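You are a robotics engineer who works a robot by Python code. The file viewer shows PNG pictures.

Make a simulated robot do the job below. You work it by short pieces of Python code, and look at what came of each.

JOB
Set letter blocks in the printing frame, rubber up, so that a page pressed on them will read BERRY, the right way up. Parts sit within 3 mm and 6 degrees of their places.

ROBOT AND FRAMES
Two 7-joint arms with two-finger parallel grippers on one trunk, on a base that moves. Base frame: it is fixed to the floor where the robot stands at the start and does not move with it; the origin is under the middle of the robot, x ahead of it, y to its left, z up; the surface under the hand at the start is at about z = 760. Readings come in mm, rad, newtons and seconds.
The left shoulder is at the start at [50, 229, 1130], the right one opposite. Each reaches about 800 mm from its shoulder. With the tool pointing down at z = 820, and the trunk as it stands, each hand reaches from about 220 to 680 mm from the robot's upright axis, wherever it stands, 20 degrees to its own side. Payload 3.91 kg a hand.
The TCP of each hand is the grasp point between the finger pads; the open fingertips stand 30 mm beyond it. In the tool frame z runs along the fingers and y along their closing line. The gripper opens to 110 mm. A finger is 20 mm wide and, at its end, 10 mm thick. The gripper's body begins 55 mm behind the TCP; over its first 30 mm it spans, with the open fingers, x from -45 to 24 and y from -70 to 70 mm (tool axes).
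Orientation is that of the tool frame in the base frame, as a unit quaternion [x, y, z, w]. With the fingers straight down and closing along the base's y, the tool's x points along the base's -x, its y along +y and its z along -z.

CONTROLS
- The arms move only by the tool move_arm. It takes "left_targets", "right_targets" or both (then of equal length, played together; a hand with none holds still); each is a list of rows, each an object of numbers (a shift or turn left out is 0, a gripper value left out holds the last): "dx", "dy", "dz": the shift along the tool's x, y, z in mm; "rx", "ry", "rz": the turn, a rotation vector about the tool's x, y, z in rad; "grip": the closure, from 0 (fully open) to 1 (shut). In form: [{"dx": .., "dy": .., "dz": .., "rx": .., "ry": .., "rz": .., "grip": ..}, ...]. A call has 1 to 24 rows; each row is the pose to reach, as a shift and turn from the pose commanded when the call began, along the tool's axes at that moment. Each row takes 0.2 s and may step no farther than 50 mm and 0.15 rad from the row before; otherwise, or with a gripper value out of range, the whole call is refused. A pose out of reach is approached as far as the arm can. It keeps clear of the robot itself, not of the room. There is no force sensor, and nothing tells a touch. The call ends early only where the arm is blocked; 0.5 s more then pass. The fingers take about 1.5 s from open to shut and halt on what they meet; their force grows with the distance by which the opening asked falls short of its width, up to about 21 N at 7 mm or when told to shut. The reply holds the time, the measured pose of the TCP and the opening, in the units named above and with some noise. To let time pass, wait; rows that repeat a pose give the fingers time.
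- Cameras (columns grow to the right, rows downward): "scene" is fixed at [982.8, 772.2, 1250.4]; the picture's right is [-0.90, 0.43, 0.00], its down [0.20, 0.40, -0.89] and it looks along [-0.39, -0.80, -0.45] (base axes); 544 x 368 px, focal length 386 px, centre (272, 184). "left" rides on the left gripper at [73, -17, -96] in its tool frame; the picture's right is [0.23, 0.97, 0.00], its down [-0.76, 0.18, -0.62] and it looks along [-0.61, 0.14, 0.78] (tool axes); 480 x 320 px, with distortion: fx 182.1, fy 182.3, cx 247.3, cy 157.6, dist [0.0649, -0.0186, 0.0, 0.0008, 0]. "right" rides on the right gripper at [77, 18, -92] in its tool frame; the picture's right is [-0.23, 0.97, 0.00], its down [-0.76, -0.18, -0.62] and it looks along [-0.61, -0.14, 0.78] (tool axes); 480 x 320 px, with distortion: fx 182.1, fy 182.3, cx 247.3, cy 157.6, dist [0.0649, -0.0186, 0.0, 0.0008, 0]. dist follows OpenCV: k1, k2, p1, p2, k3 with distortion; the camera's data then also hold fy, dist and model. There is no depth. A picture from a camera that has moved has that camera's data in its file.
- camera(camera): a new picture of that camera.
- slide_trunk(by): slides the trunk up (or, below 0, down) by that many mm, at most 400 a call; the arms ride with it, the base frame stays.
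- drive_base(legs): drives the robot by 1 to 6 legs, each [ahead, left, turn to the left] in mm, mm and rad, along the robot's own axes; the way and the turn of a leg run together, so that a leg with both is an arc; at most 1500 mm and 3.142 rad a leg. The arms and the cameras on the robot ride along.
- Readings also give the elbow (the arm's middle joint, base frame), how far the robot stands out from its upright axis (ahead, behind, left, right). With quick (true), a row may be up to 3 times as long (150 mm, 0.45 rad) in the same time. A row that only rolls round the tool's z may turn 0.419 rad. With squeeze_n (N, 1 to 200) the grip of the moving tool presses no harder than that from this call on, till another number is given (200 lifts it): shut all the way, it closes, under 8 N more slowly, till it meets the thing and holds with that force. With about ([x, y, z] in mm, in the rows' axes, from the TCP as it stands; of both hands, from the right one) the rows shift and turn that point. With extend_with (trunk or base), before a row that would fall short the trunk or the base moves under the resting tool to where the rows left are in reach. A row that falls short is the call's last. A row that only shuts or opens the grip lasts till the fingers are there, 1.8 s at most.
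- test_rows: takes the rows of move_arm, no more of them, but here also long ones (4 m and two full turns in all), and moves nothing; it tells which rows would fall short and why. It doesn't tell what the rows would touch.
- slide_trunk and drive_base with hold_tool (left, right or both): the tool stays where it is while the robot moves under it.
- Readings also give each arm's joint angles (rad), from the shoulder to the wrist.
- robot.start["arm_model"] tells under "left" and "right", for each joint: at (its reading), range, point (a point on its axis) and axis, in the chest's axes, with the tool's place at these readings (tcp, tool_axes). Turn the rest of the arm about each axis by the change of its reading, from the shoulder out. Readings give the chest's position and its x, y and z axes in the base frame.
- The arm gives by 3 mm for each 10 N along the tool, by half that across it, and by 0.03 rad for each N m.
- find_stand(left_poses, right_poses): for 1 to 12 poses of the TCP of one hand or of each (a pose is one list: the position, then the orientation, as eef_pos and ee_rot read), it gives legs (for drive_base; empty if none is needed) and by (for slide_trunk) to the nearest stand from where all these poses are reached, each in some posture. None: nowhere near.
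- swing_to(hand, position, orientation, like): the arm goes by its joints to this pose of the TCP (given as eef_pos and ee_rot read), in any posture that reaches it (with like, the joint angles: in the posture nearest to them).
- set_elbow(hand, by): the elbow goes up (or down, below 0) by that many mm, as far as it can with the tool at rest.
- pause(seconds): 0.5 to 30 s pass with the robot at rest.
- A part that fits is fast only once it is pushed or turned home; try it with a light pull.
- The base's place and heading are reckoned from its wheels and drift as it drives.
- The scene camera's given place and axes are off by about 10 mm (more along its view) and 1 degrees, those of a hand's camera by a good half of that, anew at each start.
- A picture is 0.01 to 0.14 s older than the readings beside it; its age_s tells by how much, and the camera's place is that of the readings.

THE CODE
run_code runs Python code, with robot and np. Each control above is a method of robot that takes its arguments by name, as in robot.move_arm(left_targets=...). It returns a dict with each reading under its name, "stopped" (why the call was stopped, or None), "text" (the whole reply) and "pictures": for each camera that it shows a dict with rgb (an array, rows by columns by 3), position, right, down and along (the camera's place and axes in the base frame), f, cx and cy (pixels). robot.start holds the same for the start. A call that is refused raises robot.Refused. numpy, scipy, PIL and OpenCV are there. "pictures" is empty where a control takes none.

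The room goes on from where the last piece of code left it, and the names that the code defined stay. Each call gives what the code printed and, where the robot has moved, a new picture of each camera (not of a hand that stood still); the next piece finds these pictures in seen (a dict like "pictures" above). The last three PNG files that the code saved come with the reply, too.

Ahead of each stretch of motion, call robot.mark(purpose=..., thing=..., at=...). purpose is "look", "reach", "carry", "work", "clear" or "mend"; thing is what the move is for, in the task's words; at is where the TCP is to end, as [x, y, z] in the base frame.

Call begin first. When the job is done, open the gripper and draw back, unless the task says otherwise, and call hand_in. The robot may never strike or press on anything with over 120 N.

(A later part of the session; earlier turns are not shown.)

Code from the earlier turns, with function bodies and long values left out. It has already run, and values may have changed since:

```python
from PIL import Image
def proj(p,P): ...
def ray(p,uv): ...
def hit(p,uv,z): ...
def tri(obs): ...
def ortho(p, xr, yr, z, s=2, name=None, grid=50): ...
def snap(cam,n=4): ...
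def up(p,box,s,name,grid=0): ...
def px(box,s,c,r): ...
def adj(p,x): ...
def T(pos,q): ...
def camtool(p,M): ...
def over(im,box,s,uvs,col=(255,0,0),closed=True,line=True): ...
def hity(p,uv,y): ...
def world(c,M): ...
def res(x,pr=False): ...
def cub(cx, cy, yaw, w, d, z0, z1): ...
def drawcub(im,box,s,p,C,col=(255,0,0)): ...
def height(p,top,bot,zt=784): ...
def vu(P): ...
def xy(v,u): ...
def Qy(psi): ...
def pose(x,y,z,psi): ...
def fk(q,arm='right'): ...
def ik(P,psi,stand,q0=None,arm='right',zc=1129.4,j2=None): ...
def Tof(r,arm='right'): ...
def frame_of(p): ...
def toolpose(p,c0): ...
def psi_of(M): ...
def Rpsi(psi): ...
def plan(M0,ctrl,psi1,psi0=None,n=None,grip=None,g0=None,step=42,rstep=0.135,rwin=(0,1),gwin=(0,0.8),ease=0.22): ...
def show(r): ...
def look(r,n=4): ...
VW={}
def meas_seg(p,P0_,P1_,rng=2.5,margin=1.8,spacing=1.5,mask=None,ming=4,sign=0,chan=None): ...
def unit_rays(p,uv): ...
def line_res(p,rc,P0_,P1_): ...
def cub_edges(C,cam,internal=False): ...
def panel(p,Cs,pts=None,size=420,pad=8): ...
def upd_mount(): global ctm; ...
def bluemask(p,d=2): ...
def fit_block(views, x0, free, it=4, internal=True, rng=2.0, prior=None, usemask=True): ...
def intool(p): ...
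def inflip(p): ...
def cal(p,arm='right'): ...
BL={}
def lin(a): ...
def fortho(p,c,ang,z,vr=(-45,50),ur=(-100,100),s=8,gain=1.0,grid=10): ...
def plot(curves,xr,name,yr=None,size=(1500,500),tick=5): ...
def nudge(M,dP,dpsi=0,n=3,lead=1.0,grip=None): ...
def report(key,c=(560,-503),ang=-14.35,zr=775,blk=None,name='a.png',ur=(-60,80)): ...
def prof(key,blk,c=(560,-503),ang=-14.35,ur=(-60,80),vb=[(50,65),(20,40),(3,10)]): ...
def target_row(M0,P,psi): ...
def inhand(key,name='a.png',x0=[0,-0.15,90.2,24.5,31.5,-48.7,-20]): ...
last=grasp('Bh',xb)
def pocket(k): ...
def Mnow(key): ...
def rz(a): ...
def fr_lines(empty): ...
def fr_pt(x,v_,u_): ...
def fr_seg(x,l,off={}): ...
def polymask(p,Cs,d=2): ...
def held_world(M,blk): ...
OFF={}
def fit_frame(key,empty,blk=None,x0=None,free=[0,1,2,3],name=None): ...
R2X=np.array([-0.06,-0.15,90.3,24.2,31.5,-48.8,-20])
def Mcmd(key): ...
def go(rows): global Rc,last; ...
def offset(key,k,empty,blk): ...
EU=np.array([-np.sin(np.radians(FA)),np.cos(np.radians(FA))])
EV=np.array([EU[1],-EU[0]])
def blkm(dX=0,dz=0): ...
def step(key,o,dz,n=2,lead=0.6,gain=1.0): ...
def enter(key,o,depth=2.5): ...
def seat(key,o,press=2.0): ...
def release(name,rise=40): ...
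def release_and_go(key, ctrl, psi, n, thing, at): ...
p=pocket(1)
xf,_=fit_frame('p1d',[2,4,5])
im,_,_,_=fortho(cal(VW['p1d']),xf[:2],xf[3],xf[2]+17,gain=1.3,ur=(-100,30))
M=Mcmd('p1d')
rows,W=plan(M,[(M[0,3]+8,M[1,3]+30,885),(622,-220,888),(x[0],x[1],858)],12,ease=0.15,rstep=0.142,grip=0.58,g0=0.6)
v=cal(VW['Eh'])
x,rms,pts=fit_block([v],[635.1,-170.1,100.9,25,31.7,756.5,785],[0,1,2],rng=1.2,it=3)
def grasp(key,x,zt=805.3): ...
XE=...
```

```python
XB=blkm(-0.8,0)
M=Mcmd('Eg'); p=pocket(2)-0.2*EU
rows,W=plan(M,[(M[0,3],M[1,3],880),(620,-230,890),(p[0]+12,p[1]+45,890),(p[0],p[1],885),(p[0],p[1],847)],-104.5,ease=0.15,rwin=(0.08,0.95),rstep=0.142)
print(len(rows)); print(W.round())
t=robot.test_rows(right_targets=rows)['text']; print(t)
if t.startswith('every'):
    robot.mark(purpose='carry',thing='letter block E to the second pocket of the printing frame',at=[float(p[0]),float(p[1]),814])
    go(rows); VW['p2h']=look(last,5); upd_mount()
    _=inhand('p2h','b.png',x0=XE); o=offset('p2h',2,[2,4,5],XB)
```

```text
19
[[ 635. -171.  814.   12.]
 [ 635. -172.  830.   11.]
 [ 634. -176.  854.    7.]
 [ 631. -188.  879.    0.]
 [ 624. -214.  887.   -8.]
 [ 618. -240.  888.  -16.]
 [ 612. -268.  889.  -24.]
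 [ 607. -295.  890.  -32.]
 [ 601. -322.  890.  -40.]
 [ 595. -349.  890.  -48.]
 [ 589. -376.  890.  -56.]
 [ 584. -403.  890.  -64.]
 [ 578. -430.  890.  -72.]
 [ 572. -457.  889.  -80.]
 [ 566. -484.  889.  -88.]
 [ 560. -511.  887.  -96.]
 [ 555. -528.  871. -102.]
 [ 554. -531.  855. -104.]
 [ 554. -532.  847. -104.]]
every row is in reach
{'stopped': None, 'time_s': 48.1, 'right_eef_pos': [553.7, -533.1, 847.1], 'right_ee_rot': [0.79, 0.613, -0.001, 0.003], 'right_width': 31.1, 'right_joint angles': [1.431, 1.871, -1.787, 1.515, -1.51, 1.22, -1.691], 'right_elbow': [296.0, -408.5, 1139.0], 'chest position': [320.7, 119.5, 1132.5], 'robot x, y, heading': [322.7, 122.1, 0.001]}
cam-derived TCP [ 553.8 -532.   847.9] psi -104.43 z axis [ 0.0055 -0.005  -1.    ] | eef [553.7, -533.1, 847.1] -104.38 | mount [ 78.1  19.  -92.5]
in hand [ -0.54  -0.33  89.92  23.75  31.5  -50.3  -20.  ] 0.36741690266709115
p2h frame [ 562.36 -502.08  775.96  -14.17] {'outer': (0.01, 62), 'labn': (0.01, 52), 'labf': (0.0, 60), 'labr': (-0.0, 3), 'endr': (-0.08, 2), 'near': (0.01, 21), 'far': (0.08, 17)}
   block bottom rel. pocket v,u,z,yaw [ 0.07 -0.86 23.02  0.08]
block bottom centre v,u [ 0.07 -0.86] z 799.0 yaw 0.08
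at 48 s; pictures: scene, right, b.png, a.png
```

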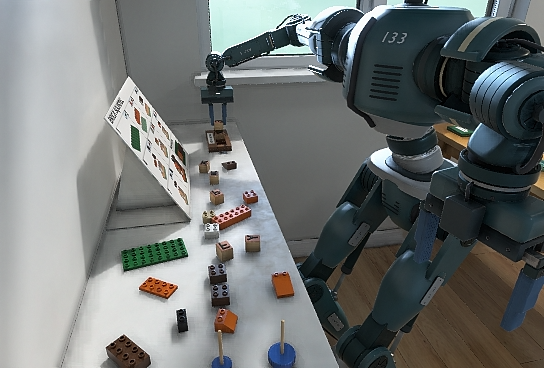

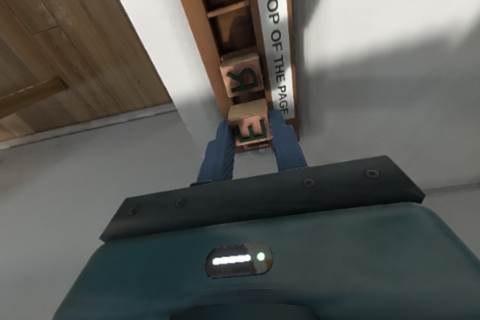

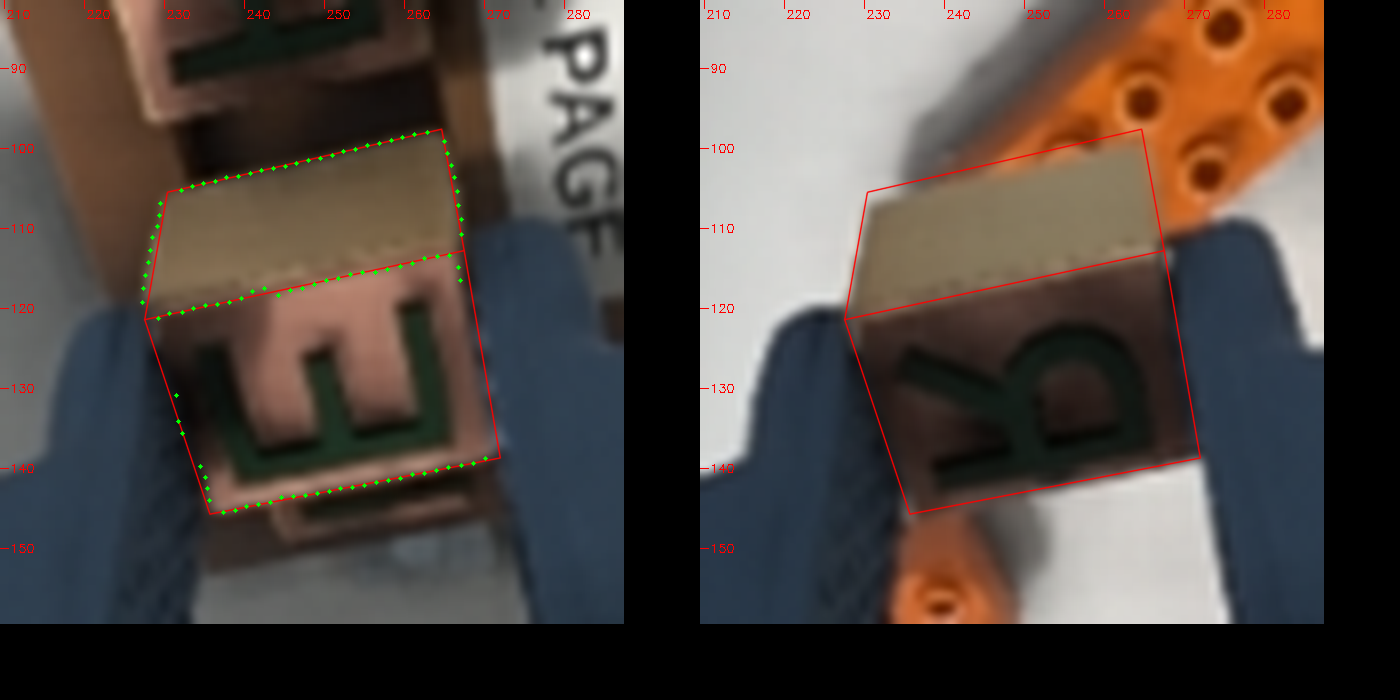

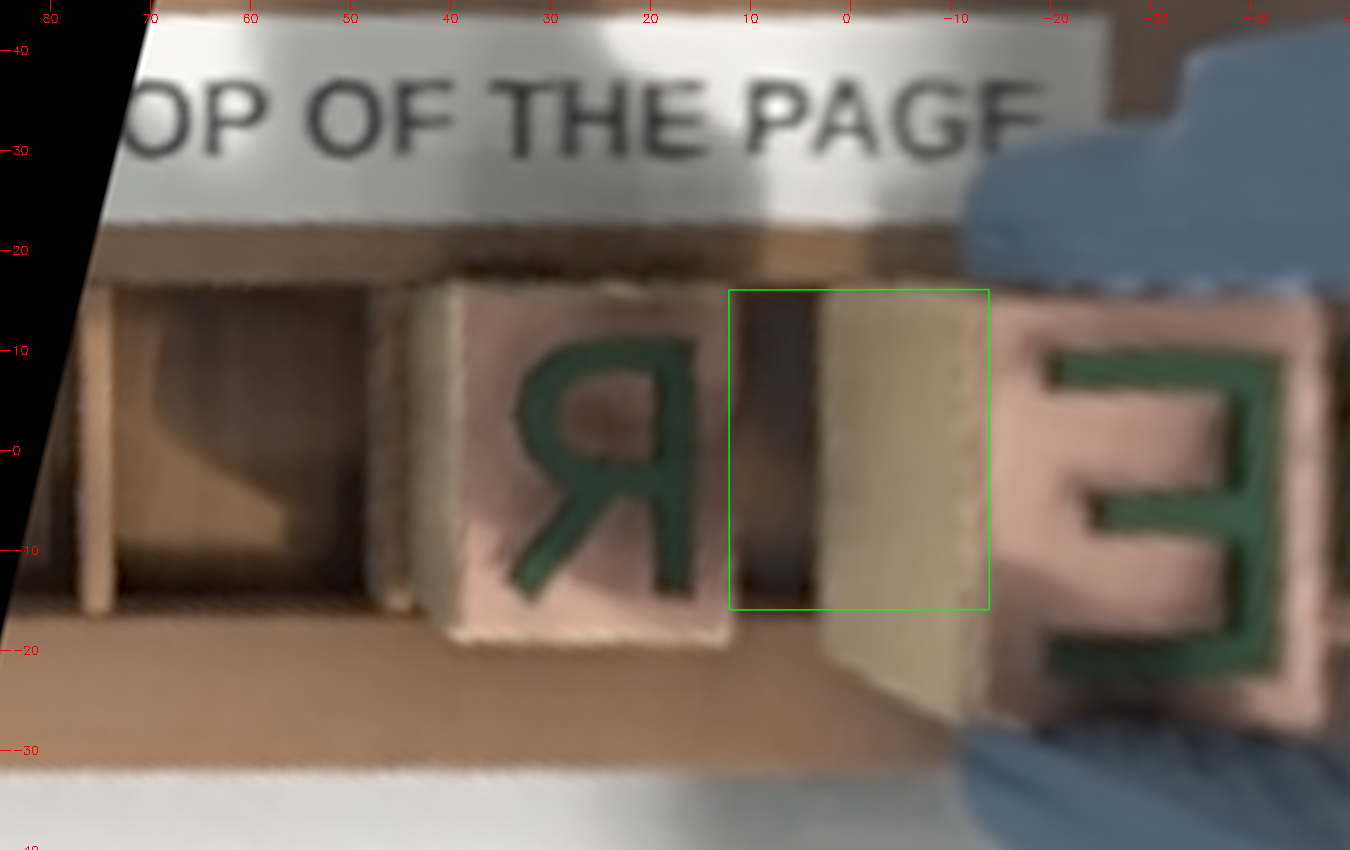

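```python
_fl=fr_lines
def fr_lines(empty):
    L=_fl(empty)
    for k in empty:
        if k<5 and k+1 in empty or (k==4): L.append(('u',(k-3)*30+13.45,-14,14,'div%d'%k))
    return L
for key,emp,b in [('p3h',[1,2,3,4,5],R2X),('p3a',[1,2,3,4,5],R2X),('p3c',[1,2,4,5],R2X),('p3d',[1,2,4,5],None)]: fit_frame(key,emp,b)
o=offset('p2h',2,[2,4,5],XB)
```

```text
p3h frame [ 561.43 -501.89  774.93  -14.3 ] {'outer': (0.02, 64), 'labn': (0.01, 32), 'labf': (0.0, 47), 'labl': (-0.19, 10), 'endr': (-0.27, 16), 'near': (0.01, 35), 'far': (0.0, 33), 'wl': (0.07, 18), 'wr': (-0.08, 10), 'div3': (0.1, 9), 'div4': (0.16, 16)}
p3a frame [ 560.46 -501.46  775.31  -14.39] {'outer': (0.02, 62), 'labn': (0.01, 28), 'labf': (0.0, 53), 'labl': (-0.17, 12), 'near': (0.01, 39), 'far': (0.0, 33), 'wl': (0.06, 21), 'wr': (-0.17, 11), 'div1': (-0.07, 12), 'div4': (0.08, 18)}
p3c frame [ 562.81 -502.81  775.77  -14.24] {'outer': (0.02, 53), 'labn': (0.01, 26), 'labf': (0.01, 52), 'labl': (-0.16, 13), 'near': (0.01, 43), 'far': (0.01, 34), 'wl': (0.06, 21), 'div1': (-0.06, 12), 'div4': (0.08, 19)}
p3d frame [ 562.2  -502.98  774.79  -14.25] {'outer': (0.02, 82), 'labn': (0.01, 39), 'labf': (0.0, 38), 'labl': (-0.1, 10), 'endr': (-0.17, 20), 'near': (0.01, 37), 'far': (0.01, 41), 'wl': (0.07, 17), 'wr': (0.09, 10), 'div1': (0.16, 11), 'div4': (0.09, 15)}
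p2h frame [ 562.47 -501.63  776.06  -14.18] {'outer': (0.01, 62), 'labn': (0.01, 52), 'labf': (0.0, 60), 'labr': (-0.36, 3), 'endr': (-0.53, 2), 'near': (0.01, 20), 'far': (0.01, 17), 'div4': (0.06, 19)}
   block bottom rel. pocket v,u,z,yaw [ 0.08 -1.33 22.92  0.1 ]
block bottom centre v,u [ 0.08 -1.33] z 799.0 yaw 0.1
at 48 s; pictures: a.png
```

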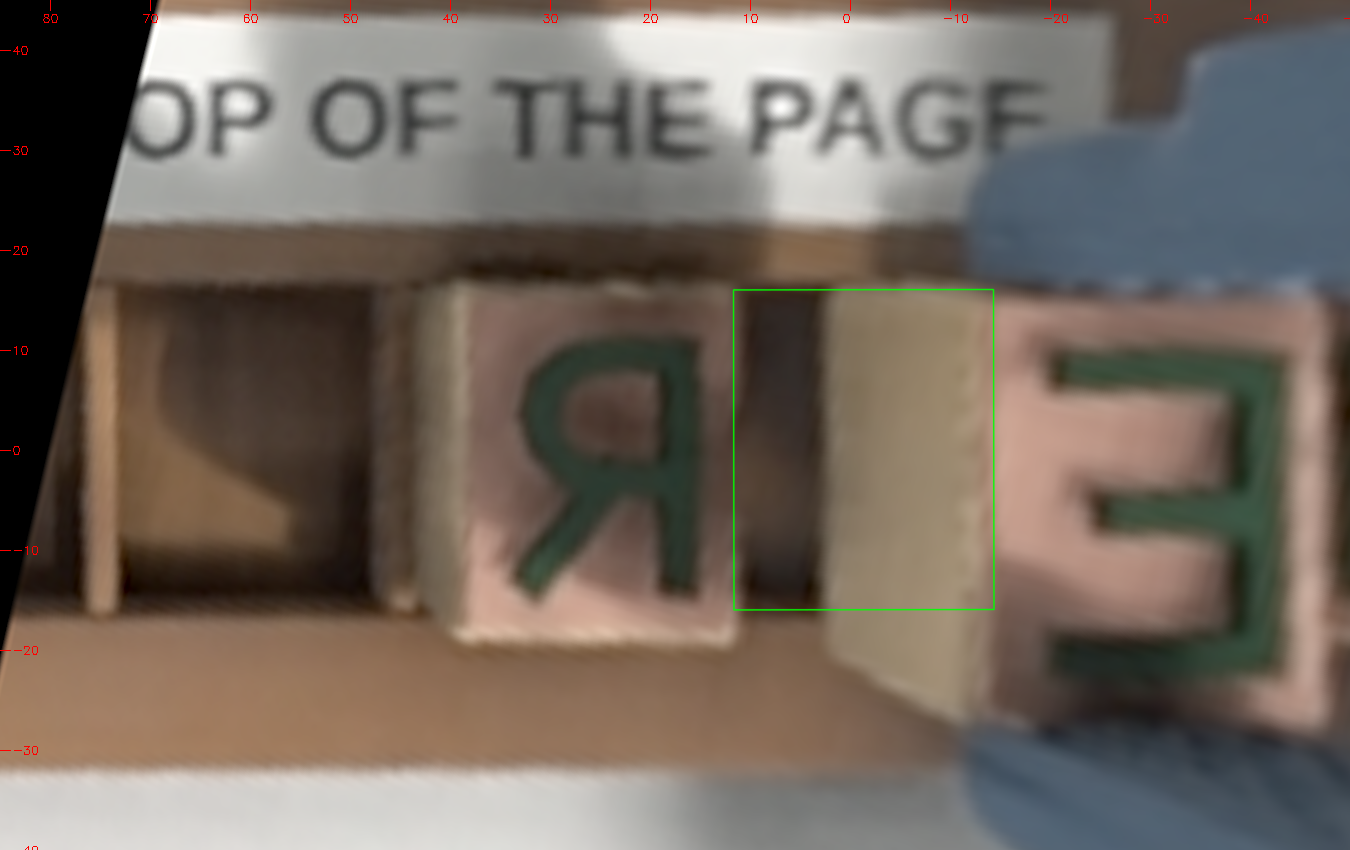

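```python
OFF.update(div1=0.05,div2=0.1,div3=0.1,div4=0.1,labl=-0.15,labr=-0.15,endr=-0.25)
XB=blkm(-0.85,-0.1)
o[1]=-0.9
step('p2h',o,2.6-o[2],n=3)
VW['p2a']=look(last,5); o=offset('p2a',2,[2,4,5],XB)
```

```text
{'stopped': None, 'time_s': 49.2, 'right_eef_pos': [552.8, -531.3, 826.0], 'right_ee_rot': [0.79, 0.613, -0.001, 0.002], 'right_width': 31.1, 'right_joint angles': [1.41, 1.847, -1.841, 1.497, -1.492, 1.148, -1.693], 'right_elbow': [306.8, -412.0, 1135.3], 'chest position': [320.7, 119.5, 1132.5], 'robot x, y, heading': [322.7, 122.1, 0.001]}
cam-derived TCP [ 553.2 -531.1  826.7] psi -104.42 z axis [ 0.005  -0.0054 -1.    ] | eef [552.8, -531.3, 826.0] -104.38 | mount [ 77.5  19.3 -92.4]
p2a frame [ 561.94 -502.33  775.96  -14.25] {'outer': (0.01, 60), 'labn': (0.07, 49), 'labf': (0.0, 67), 'endr': (-0.37, 2), 'near': (0.01, 23), 'far': (-0.06, 19), 'div4': (0.01, 21)}
   block bottom rel. pocket v,u,z,yaw [-0.41  0.28  1.76  0.17]
block bottom centre v,u [-0.41  0.28] z 777.7 yaw 0.17
at 49 s; pictures: scene, right, a.png
```

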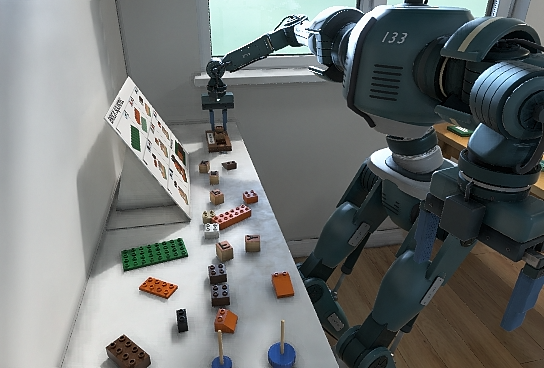

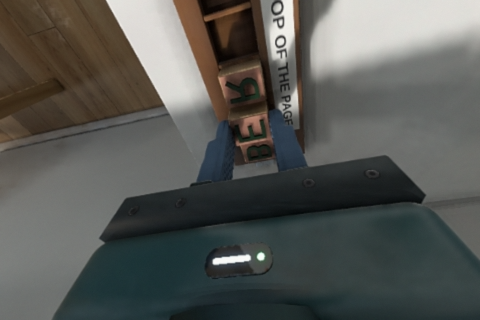

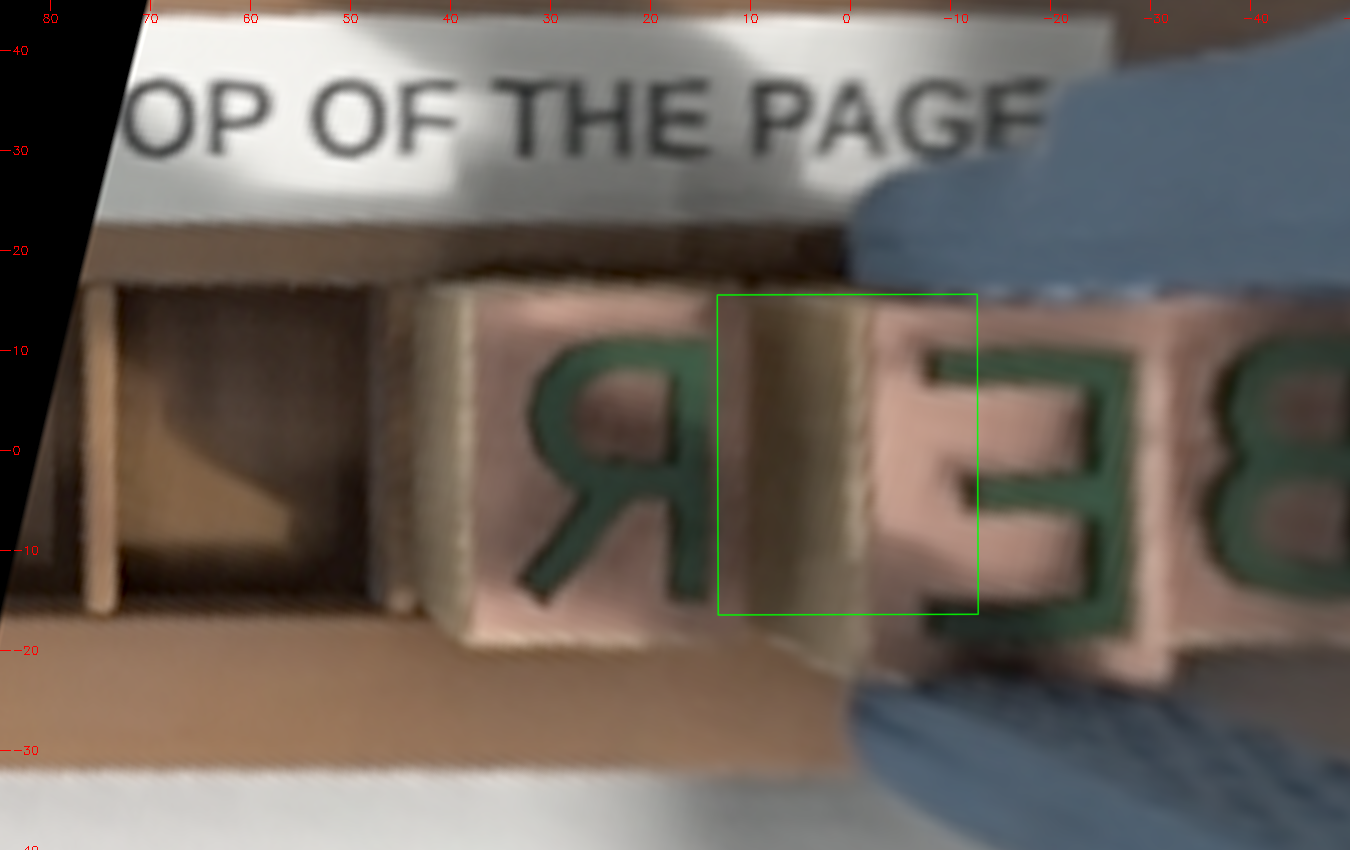

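```python
def enter(key,o,depth=2.5):
    M=Mcmd(key); d=-(o[0]*EV+o[1]*EU)
    rows=nudge(M,[d[0],d[1],-max(0.5,o[2]-1.5)],0,n=1)+nudge(M,[d[0],d[1],-(o[2]+depth)],0,n=1)
    return go(rows)
enter('p2a',o,3.0)
VW['p2b']=look(last,4); o=offset('p2b',2,[2,4,5],XB)
if o[2]<-1.8:
    seat('p2b',o); VW['p2c']=look(last,4); o=offset('p2c',2,[2,4,5],XB)
```

```text
{'stopped': None, 'time_s': 50.0, 'right_eef_pos': [554.3, -533.0, 823.3], 'right_ee_rot': [0.79, 0.613, 0.0, 0.001], 'right_width': 31.1, 'right_joint angles': [1.405, 1.834, -1.852, 1.485, -1.485, 1.133, -1.696], 'right_elbow': [306.1, -410.2, 1135.7], 'chest position': [320.7, 119.6, 1132.5], 'robot x, y, heading': [322.7, 122.1, 0.001]}
cam-derived TCP [ 553.1 -531.9  821.2] psi -104.48 z axis [ 0.0055 -0.0047 -1.    ] | eef [554.3, -533.0, 823.3] -104.38 | mount [ 78.2  17.5 -89.4]
p2b frame [ 560.79 -502.31  774.18  -14.32] {'outer': (0.01, 62), 'labn': (0.01, 49), 'labf': (0.0, 67), 'endr': (-0.15, 3), 'near': (0.01, 24), 'far': (0.07, 20), 'div4': (0.01, 21)}
   block bottom rel. pocket v,u,z,yaw [ 0.82 -0.22 -2.02  0.18]
block bottom centre v,u [ 0.82 -0.22] z 772.2 yaw 0.18
{'stopped': None, 'time_s': 50.6, 'right_eef_pos': [553.9, -531.7, 816.4], 'right_ee_rot': [0.79, 0.613, -0.001, 0.002], 'right_width': 31.1, 'right_joint angles': [1.396, 1.824, -1.873, 1.475, -1.477, 1.105, -1.698], 'right_elbow': [311.5, -417.2, 1136.7], 'chest position': [321.0, 121.3, 1132.8], 'robot x, y, heading': [322.7, 122.1, 0.001]}
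cam-derived TCP [ 552.2 -531.4  816.1] psi -104.48 z axis [ 0.0037 -0.0053 -1.    ] | eef [553.9, -531.7, 816.4] -104.38 | mount [ 77.1  17.5 -91.3]
p2c frame [ 560.47 -502.08  776.72  -14.29] {'outer': (0.01, 64), 'labn': (0.07, 50), 'labf': (-0.0, 70), 'endr': (-0.3, 3), 'near': (0.01, 25), 'far': (0.0, 21), 'div4': (0.01, 22)}
   block bottom rel. pocket v,u,z,yaw [ 0.16 -0.19 -9.66  0.15]
block bottom centre v,u [ 0.16 -0.19] z 767.1 yaw 0.15
at 51 s; pictures: scene, right, a.png
```

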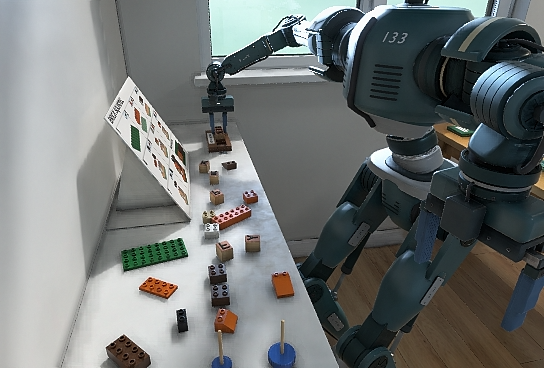

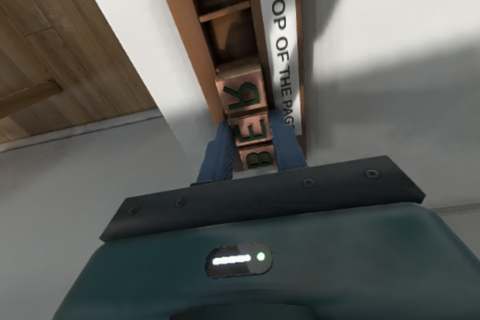

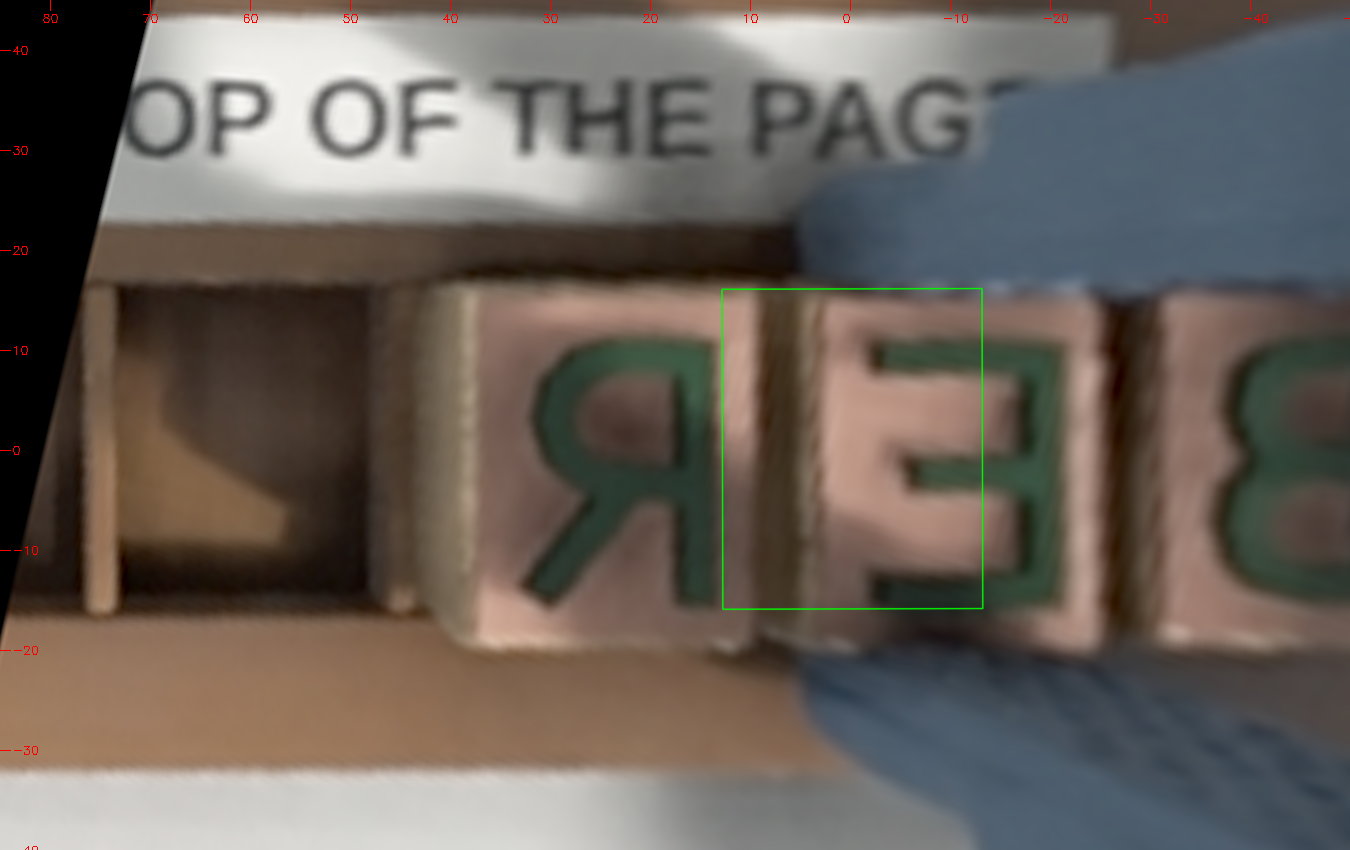

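```python
p=pocket(2)
robot.mark(purpose='clear',thing='letter block E in the second pocket',at=[float(p[0]),float(p[1]),855])
release('p2c',42); VW['p2d']=look(last,4)
xf,_=fit_frame('p2d',[4,5]); im,_,_,_=fortho(cal(VW['p2d']),xf[:2],xf[3],xf[2]+17,gain=1.3,ur=(-100,50)); Image.fromarray(im).save('c.png')
M=Mcmd('p2d'); x=[684,-207]
rows,W=plan(M,[(M[0,3]+10,M[1,3]+30,885),(668,-250,888),(x[0],x[1],858)],-18,ease=0.15,rstep=0.142,grip=0.58,g0=0.6); print(len(rows))
t=robot.test_rows(right_targets=rows)['text']; print(t)
if t.startswith('every'):
    robot.mark(purpose='reach',thing='second letter block R',at=[684,-207,805])
    go(rows); VW['R1h']=look(last,5); upd_mount()
    v=cal(VW['R1h']); ortho(v,(630,760),(-290,-150),785,7,'a.png',grid=20)
```

```text
{'stopped': None, 'time_s': 52.1, 'right_eef_pos': [554.8, -532.0, 854.8], 'right_ee_rot': [0.79, 0.613, -0.001, 0.003], 'right_width': 43.8, 'right_joint angles': [1.449, 1.883, -1.775, 1.529, -1.522, 1.25, -1.686], 'right_elbow': [294.4, -408.2, 1133.8], 'chest position': [322.5, 119.2, 1132.3], 'robot x, y, heading': [322.7, 122.1, 0.001]}
cam-derived TCP [ 551.8 -532.   854.8] psi -104.42 z axis [ 0.0044 -0.006  -1.    ] | eef [554.8, -532.0, 854.8] -104.38 | mount [ 76.4  16.3 -91.6]
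p2d frame [ 560.26 -503.22  775.35  -14.21] {'outer': (0.02, 88), 'labn': (0.01, 55), 'labf': (-0.0, 57), 'endr': (-0.31, 3), 'near': (0.01, 20), 'far': (0.08, 17), 'div4': (0.01, 18)}
13
every row is in reach
{'stopped': None, 'time_s': 55.0, 'right_eef_pos': [683.9, -206.5, 856.8], 'right_ee_rot': [0.157, 0.988, -0.002, 0.002], 'right_width': 45.9, 'right_joint angles': [1.333, 1.318, -1.607, 2.103, -1.765, 1.372, -2.023], 'right_elbow': [464.6, -400.6, 1109.7], 'chest position': [321.8, 119.9, 1132.6], 'robot x, y, heading': [322.7, 122.1, 0.001]}
cam-derived TCP [ 684.2 -207.7  857.3] psi -17.96 z axis [ 0.0042 -0.0006 -1.    ] | eef [683.9, -206.5, 856.8] -18.06 | mount [ 76.6  17.8 -92.2]
at 55 s; pictures: scene, right, c.png, a.png
```

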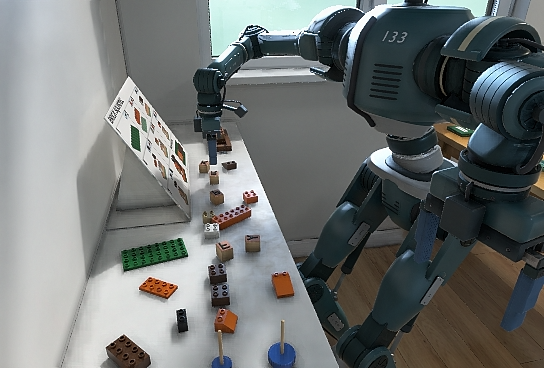

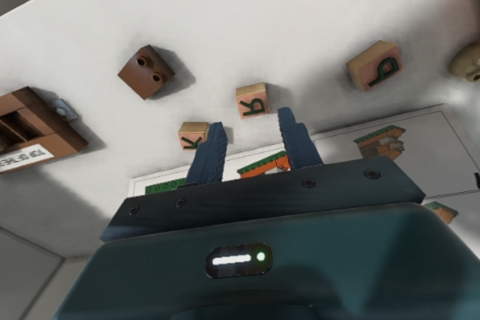

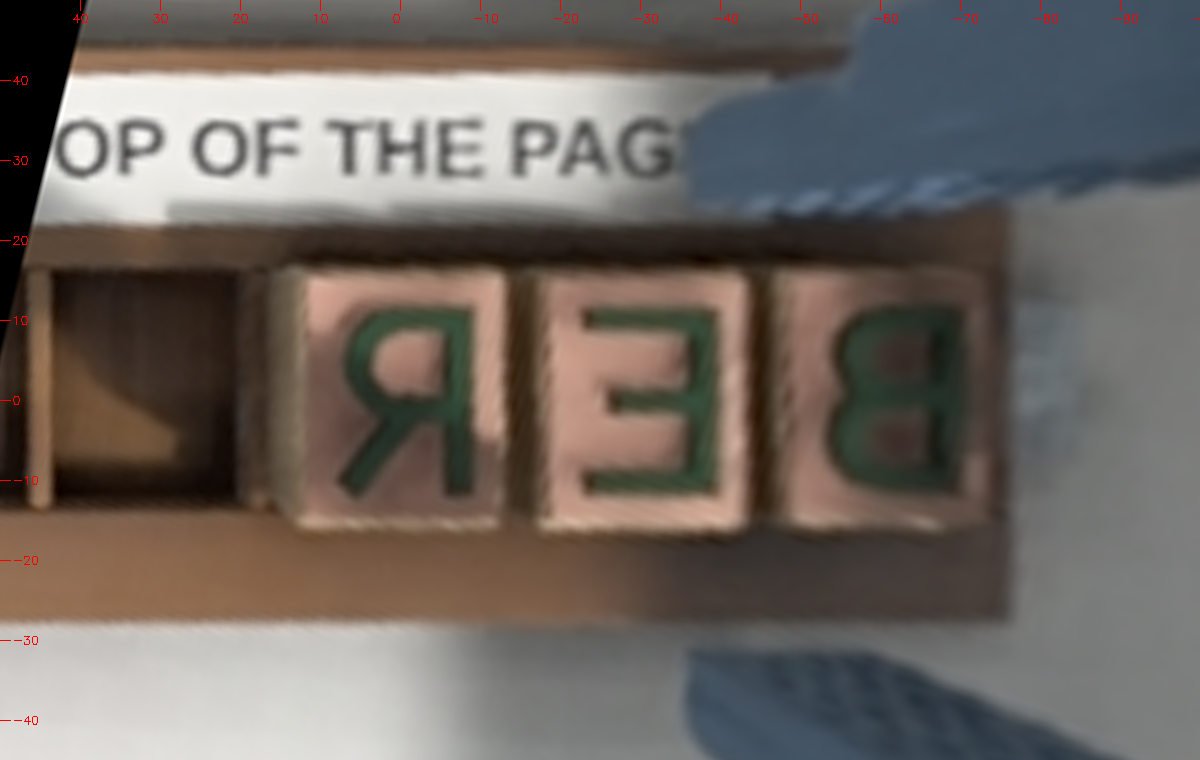

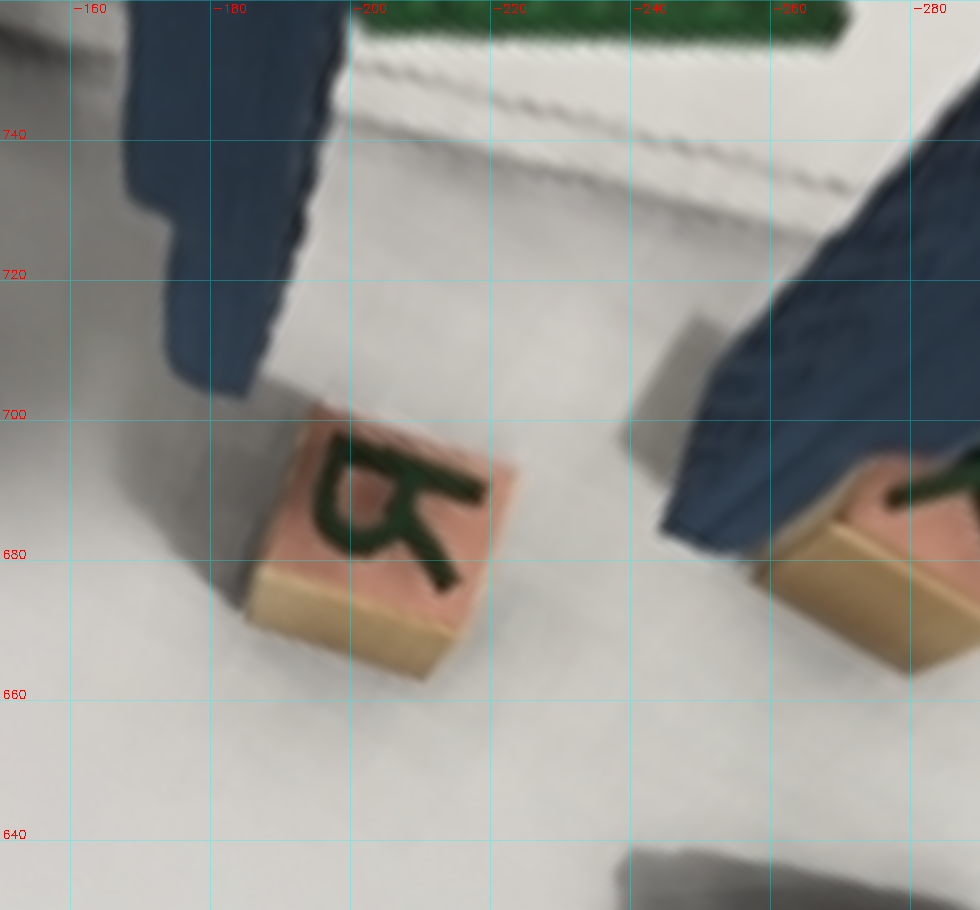

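```python
x,rms,pts=fit_block([v],[685.8,-205.4,72.4,25,31.7,756.5,785],[0,1,2],rng=1.2,it=3); print(x.round(2),rms)
if rms<0.6 and abs(x[2]-72.4)<2:
    grasp('R1h',x); VW['R1g']=look(last,5); XR=inhand('R1g')
```

```text
[ 686.23 -205.14   70.74   25.     31.7   756.5   785.  ] 0.5347429111739966
{'dx': -1.2579, 'dy': 1.9175, 'dz': 51.7508, 'rx': 0.0, 'ry': 0.0, 'rz': 0.0233}
{'stopped': None, 'time_s': 57.2, 'right_eef_pos': [686.8, -206.4, 807.1], 'right_ee_rot': [0.167, 0.986, -0.001, 0.001], 'right_width': 30.9, 'right_joint angles': [1.304, 1.262, -1.731, 2.033, -1.843, 1.243, -1.983], 'right_elbow': [480.0, -399.5, 1097.8], 'chest position': [321.5, 120.7, 1130.7], 'robot x, y, heading': [322.7, 122.1, 0.001]}
cam-derived TCP [ 685.3 -204.4  805.6] psi -19.29 z axis [ 0.0036  0.     -1.    ] | eef [686.8, -206.4, 807.1] -19.23 | mount [ 79.4  20.6 -90. ]
in hand [  0.12  -0.33  90.15  24.    31.5  -47.95 -20.  ] 0.4097226847897772
at 57 s; pictures: scene, right, a.png
```

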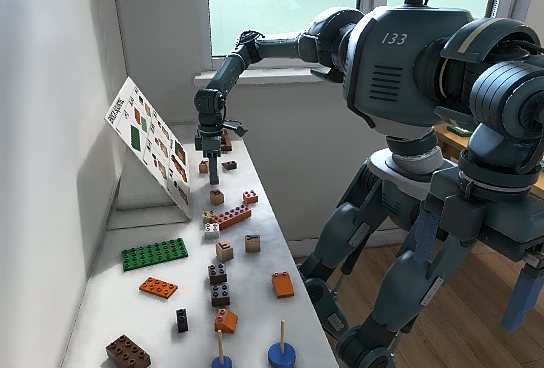

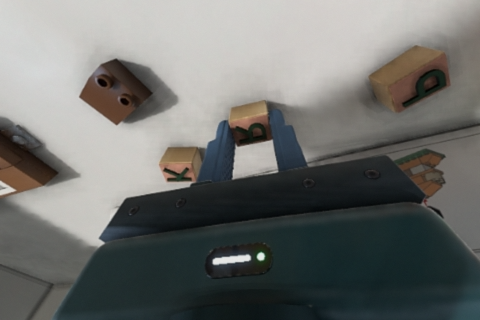

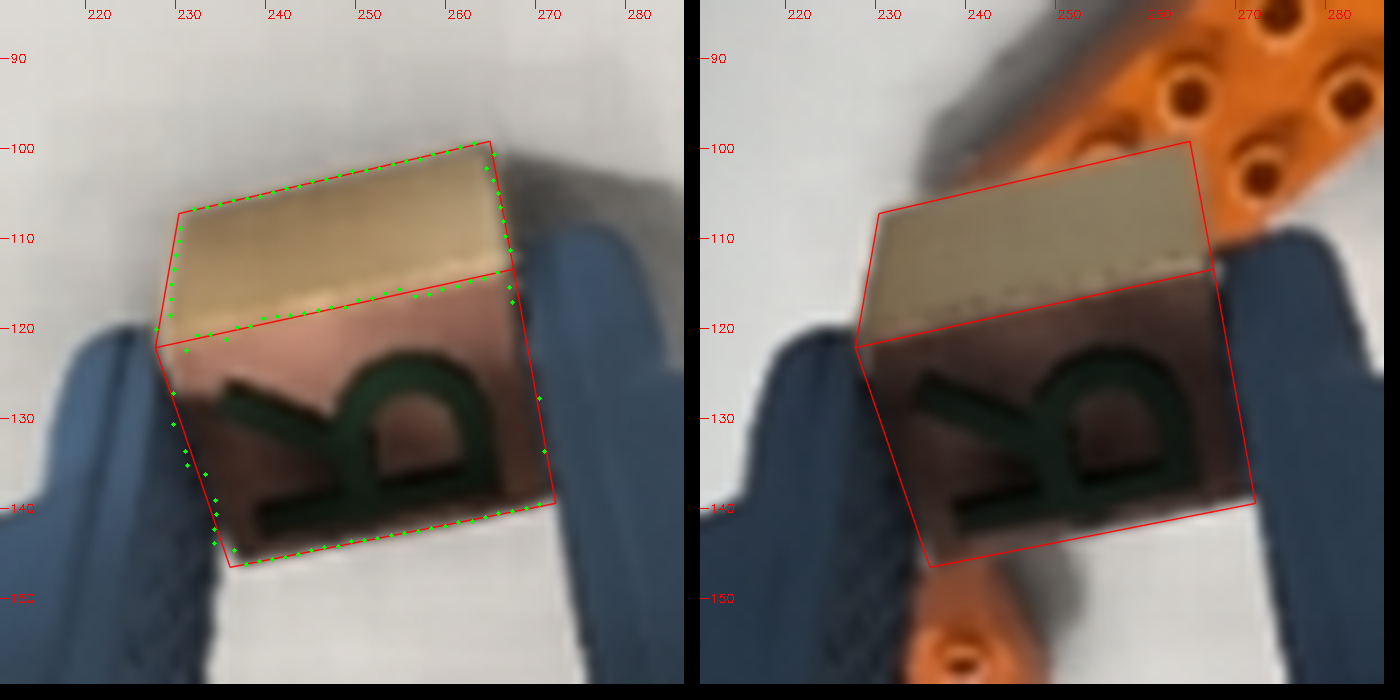

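```python
XB=blkm(0.25,0.0)
M=Mcmd('R1g'); p=pocket(4)+1.2*EU
rows,W=plan(M,[(M[0,3],M[1,3],880),(660,-260,888),(p[0]+15,p[1]+40,888),(p[0],p[1],882),(p[0],p[1],845)],-104.6,ease=0.15,rwin=(0.08,0.95),rstep=0.142)
print(len(rows))
t=robot.test_rows(right_targets=rows)['text']; print(t)
if t.startswith('every'):
    robot.mark(purpose='carry',thing='second letter block R to the fourth pocket of the printing frame',at=[float(p[0]),float(p[1]),814])
    go(rows); VW['p4h']=look(last,5); upd_mount()
    _=inhand('p4h','b.png',x0=XR); o=offset('p4h',4,[4,5],XB)
```

```text
14
every row is in reach
{'stopped': None, 'time_s': 60.7, 'right_eef_pos': [567.7, -473.4, 844.3], 'right_ee_rot': [0.79, 0.613, 0.001, 0.001], 'right_width': 30.9, 'right_joint angles': [1.393, 1.885, -1.763, 1.733, -1.574, 1.203, -1.477], 'right_elbow': [295.0, -408.1, 1140.6], 'chest position': [321.4, 119.2, 1132.4], 'robot x, y, heading': [322.7, 122.1, 0.001]}
cam-derived TCP [ 567.7 -472.6  844.3] psi -104.53 z axis [ 0.0049 -0.0018 -1.    ] | eef [567.7, -473.4, 844.3] -104.38 | mount [ 78.   19.1 -91.5]
in hand [  0.65  -0.41  90.12  23.6   31.5  -50.26 -20.  ] 0.36074790917489674
p4h frame [ 561.68 -502.57  776.05  -14.24] {'outer': (0.11, 44), 'labn': (0.06, 12), 'labf': (-0.08, 27), 'labl': (-0.34, 9), 'endl': (0.07, 46), 'near': (0.02, 13), 'far': (-0.07, 13), 'wl': (-0.07, 15), 'div4': (0.0, 13)}
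   block bottom rel. pocket v,u,z,yaw [-0.73 -0.23 19.45  0.06]
block bottom centre v,u [-0.73 -0.23] z 795.5 yaw 0.06
at 61 s; pictures: scene, right, b.png, a.png
```

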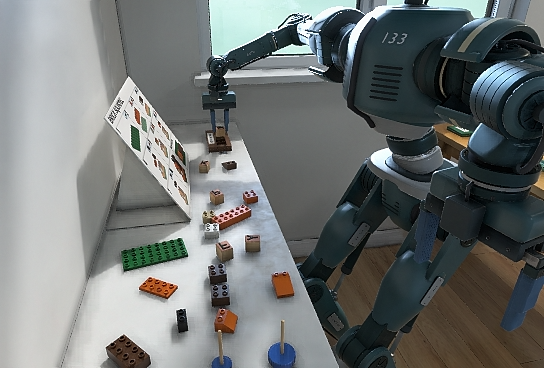

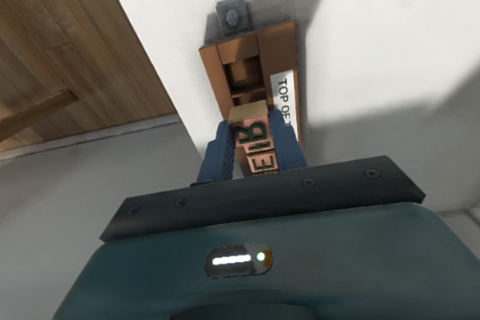

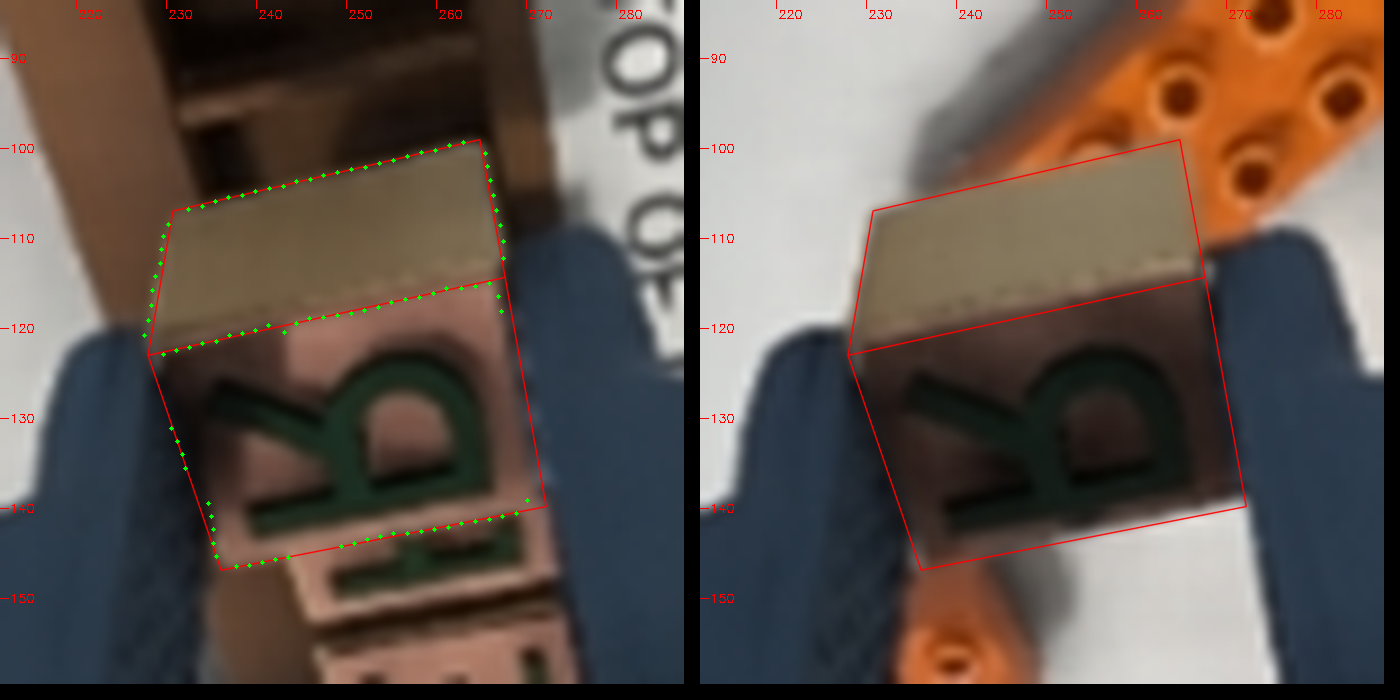

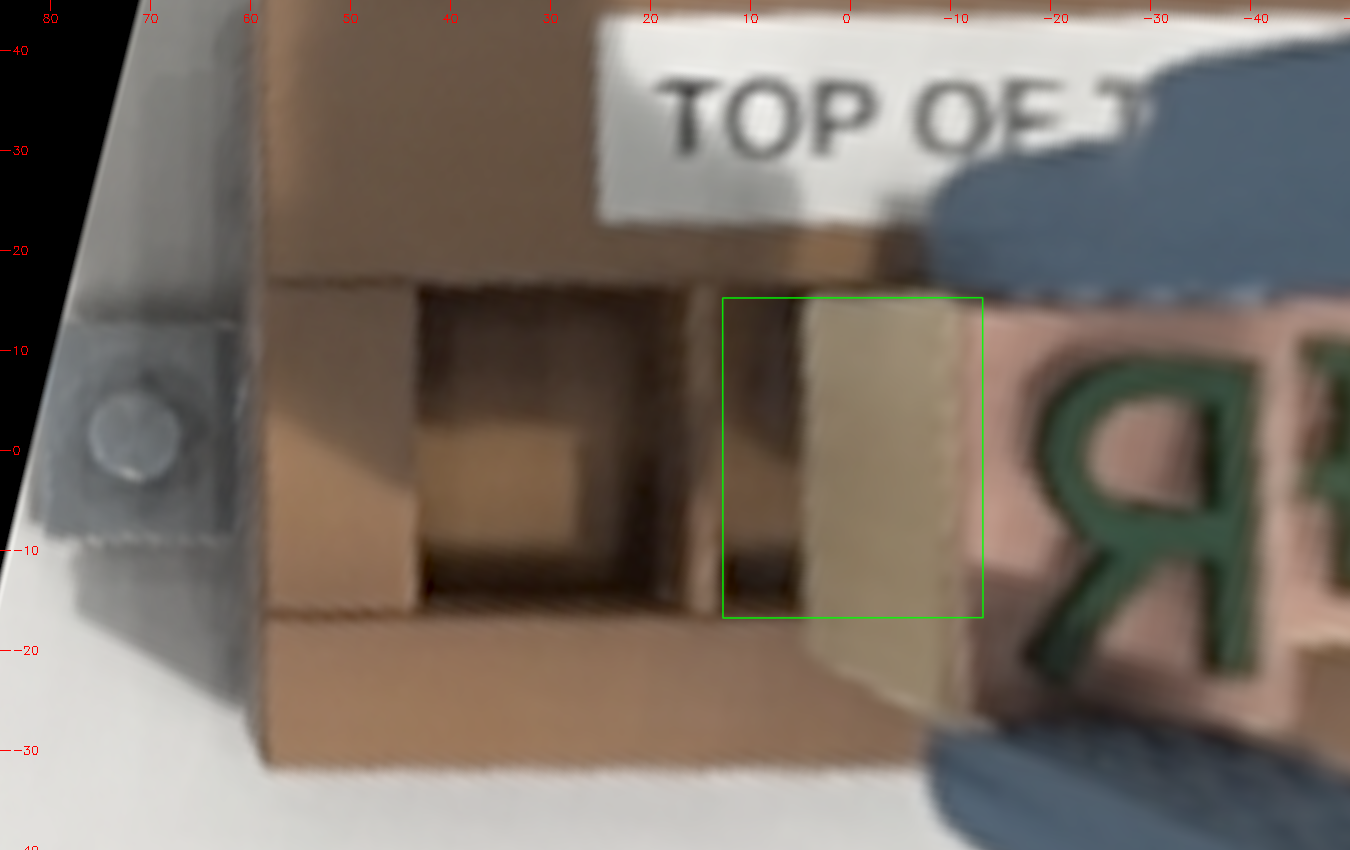

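```python
XB=blkm(0.3,0.0); o[1]=0.15; o[0]=-0.8
step('p4h',o,2.8-o[2],n=3)
VW['p4a']=look(last,5); o=offset('p4a',4,[4,5],XB)
```

```text
{'stopped': None, 'time_s': 61.6, 'right_eef_pos': [570.5, -472.9, 827.7], 'right_ee_rot': [0.79, 0.613, 0.002, 0.0], 'right_width': 30.9, 'right_joint angles': [1.375, 1.861, -1.798, 1.714, -1.573, 1.148, -1.473], 'right_elbow': [300.0, -410.6, 1141.4], 'chest position': [321.4, 119.2, 1132.4], 'robot x, y, heading': [322.7, 122.1, 0.001]}
cam-derived TCP [ 568.6 -473.1  829.1] psi -104.54 z axis [ 0.0046  0.001  -1.    ] | eef [570.5, -472.9, 827.7] -104.38 | mount [ 76.6  17.6 -92.9]
p4a frame [ 561.29 -503.11  776.75  -14.25] {'outer': (0.1, 32), 'labn': (0.01, 9), 'labf': (0.01, 27), 'labl': (-0.31, 10), 'endl': (0.07, 43), 'near': (0.01, 14), 'far': (-0.03, 14), 'wl': (-0.06, 18)}
   block bottom rel. pocket v,u,z,yaw [0.5  0.17 3.56 0.06]
block bottom centre v,u [0.5  0.17] z 780.3 yaw 0.06
at 62 s; pictures: scene, right, a.png
```

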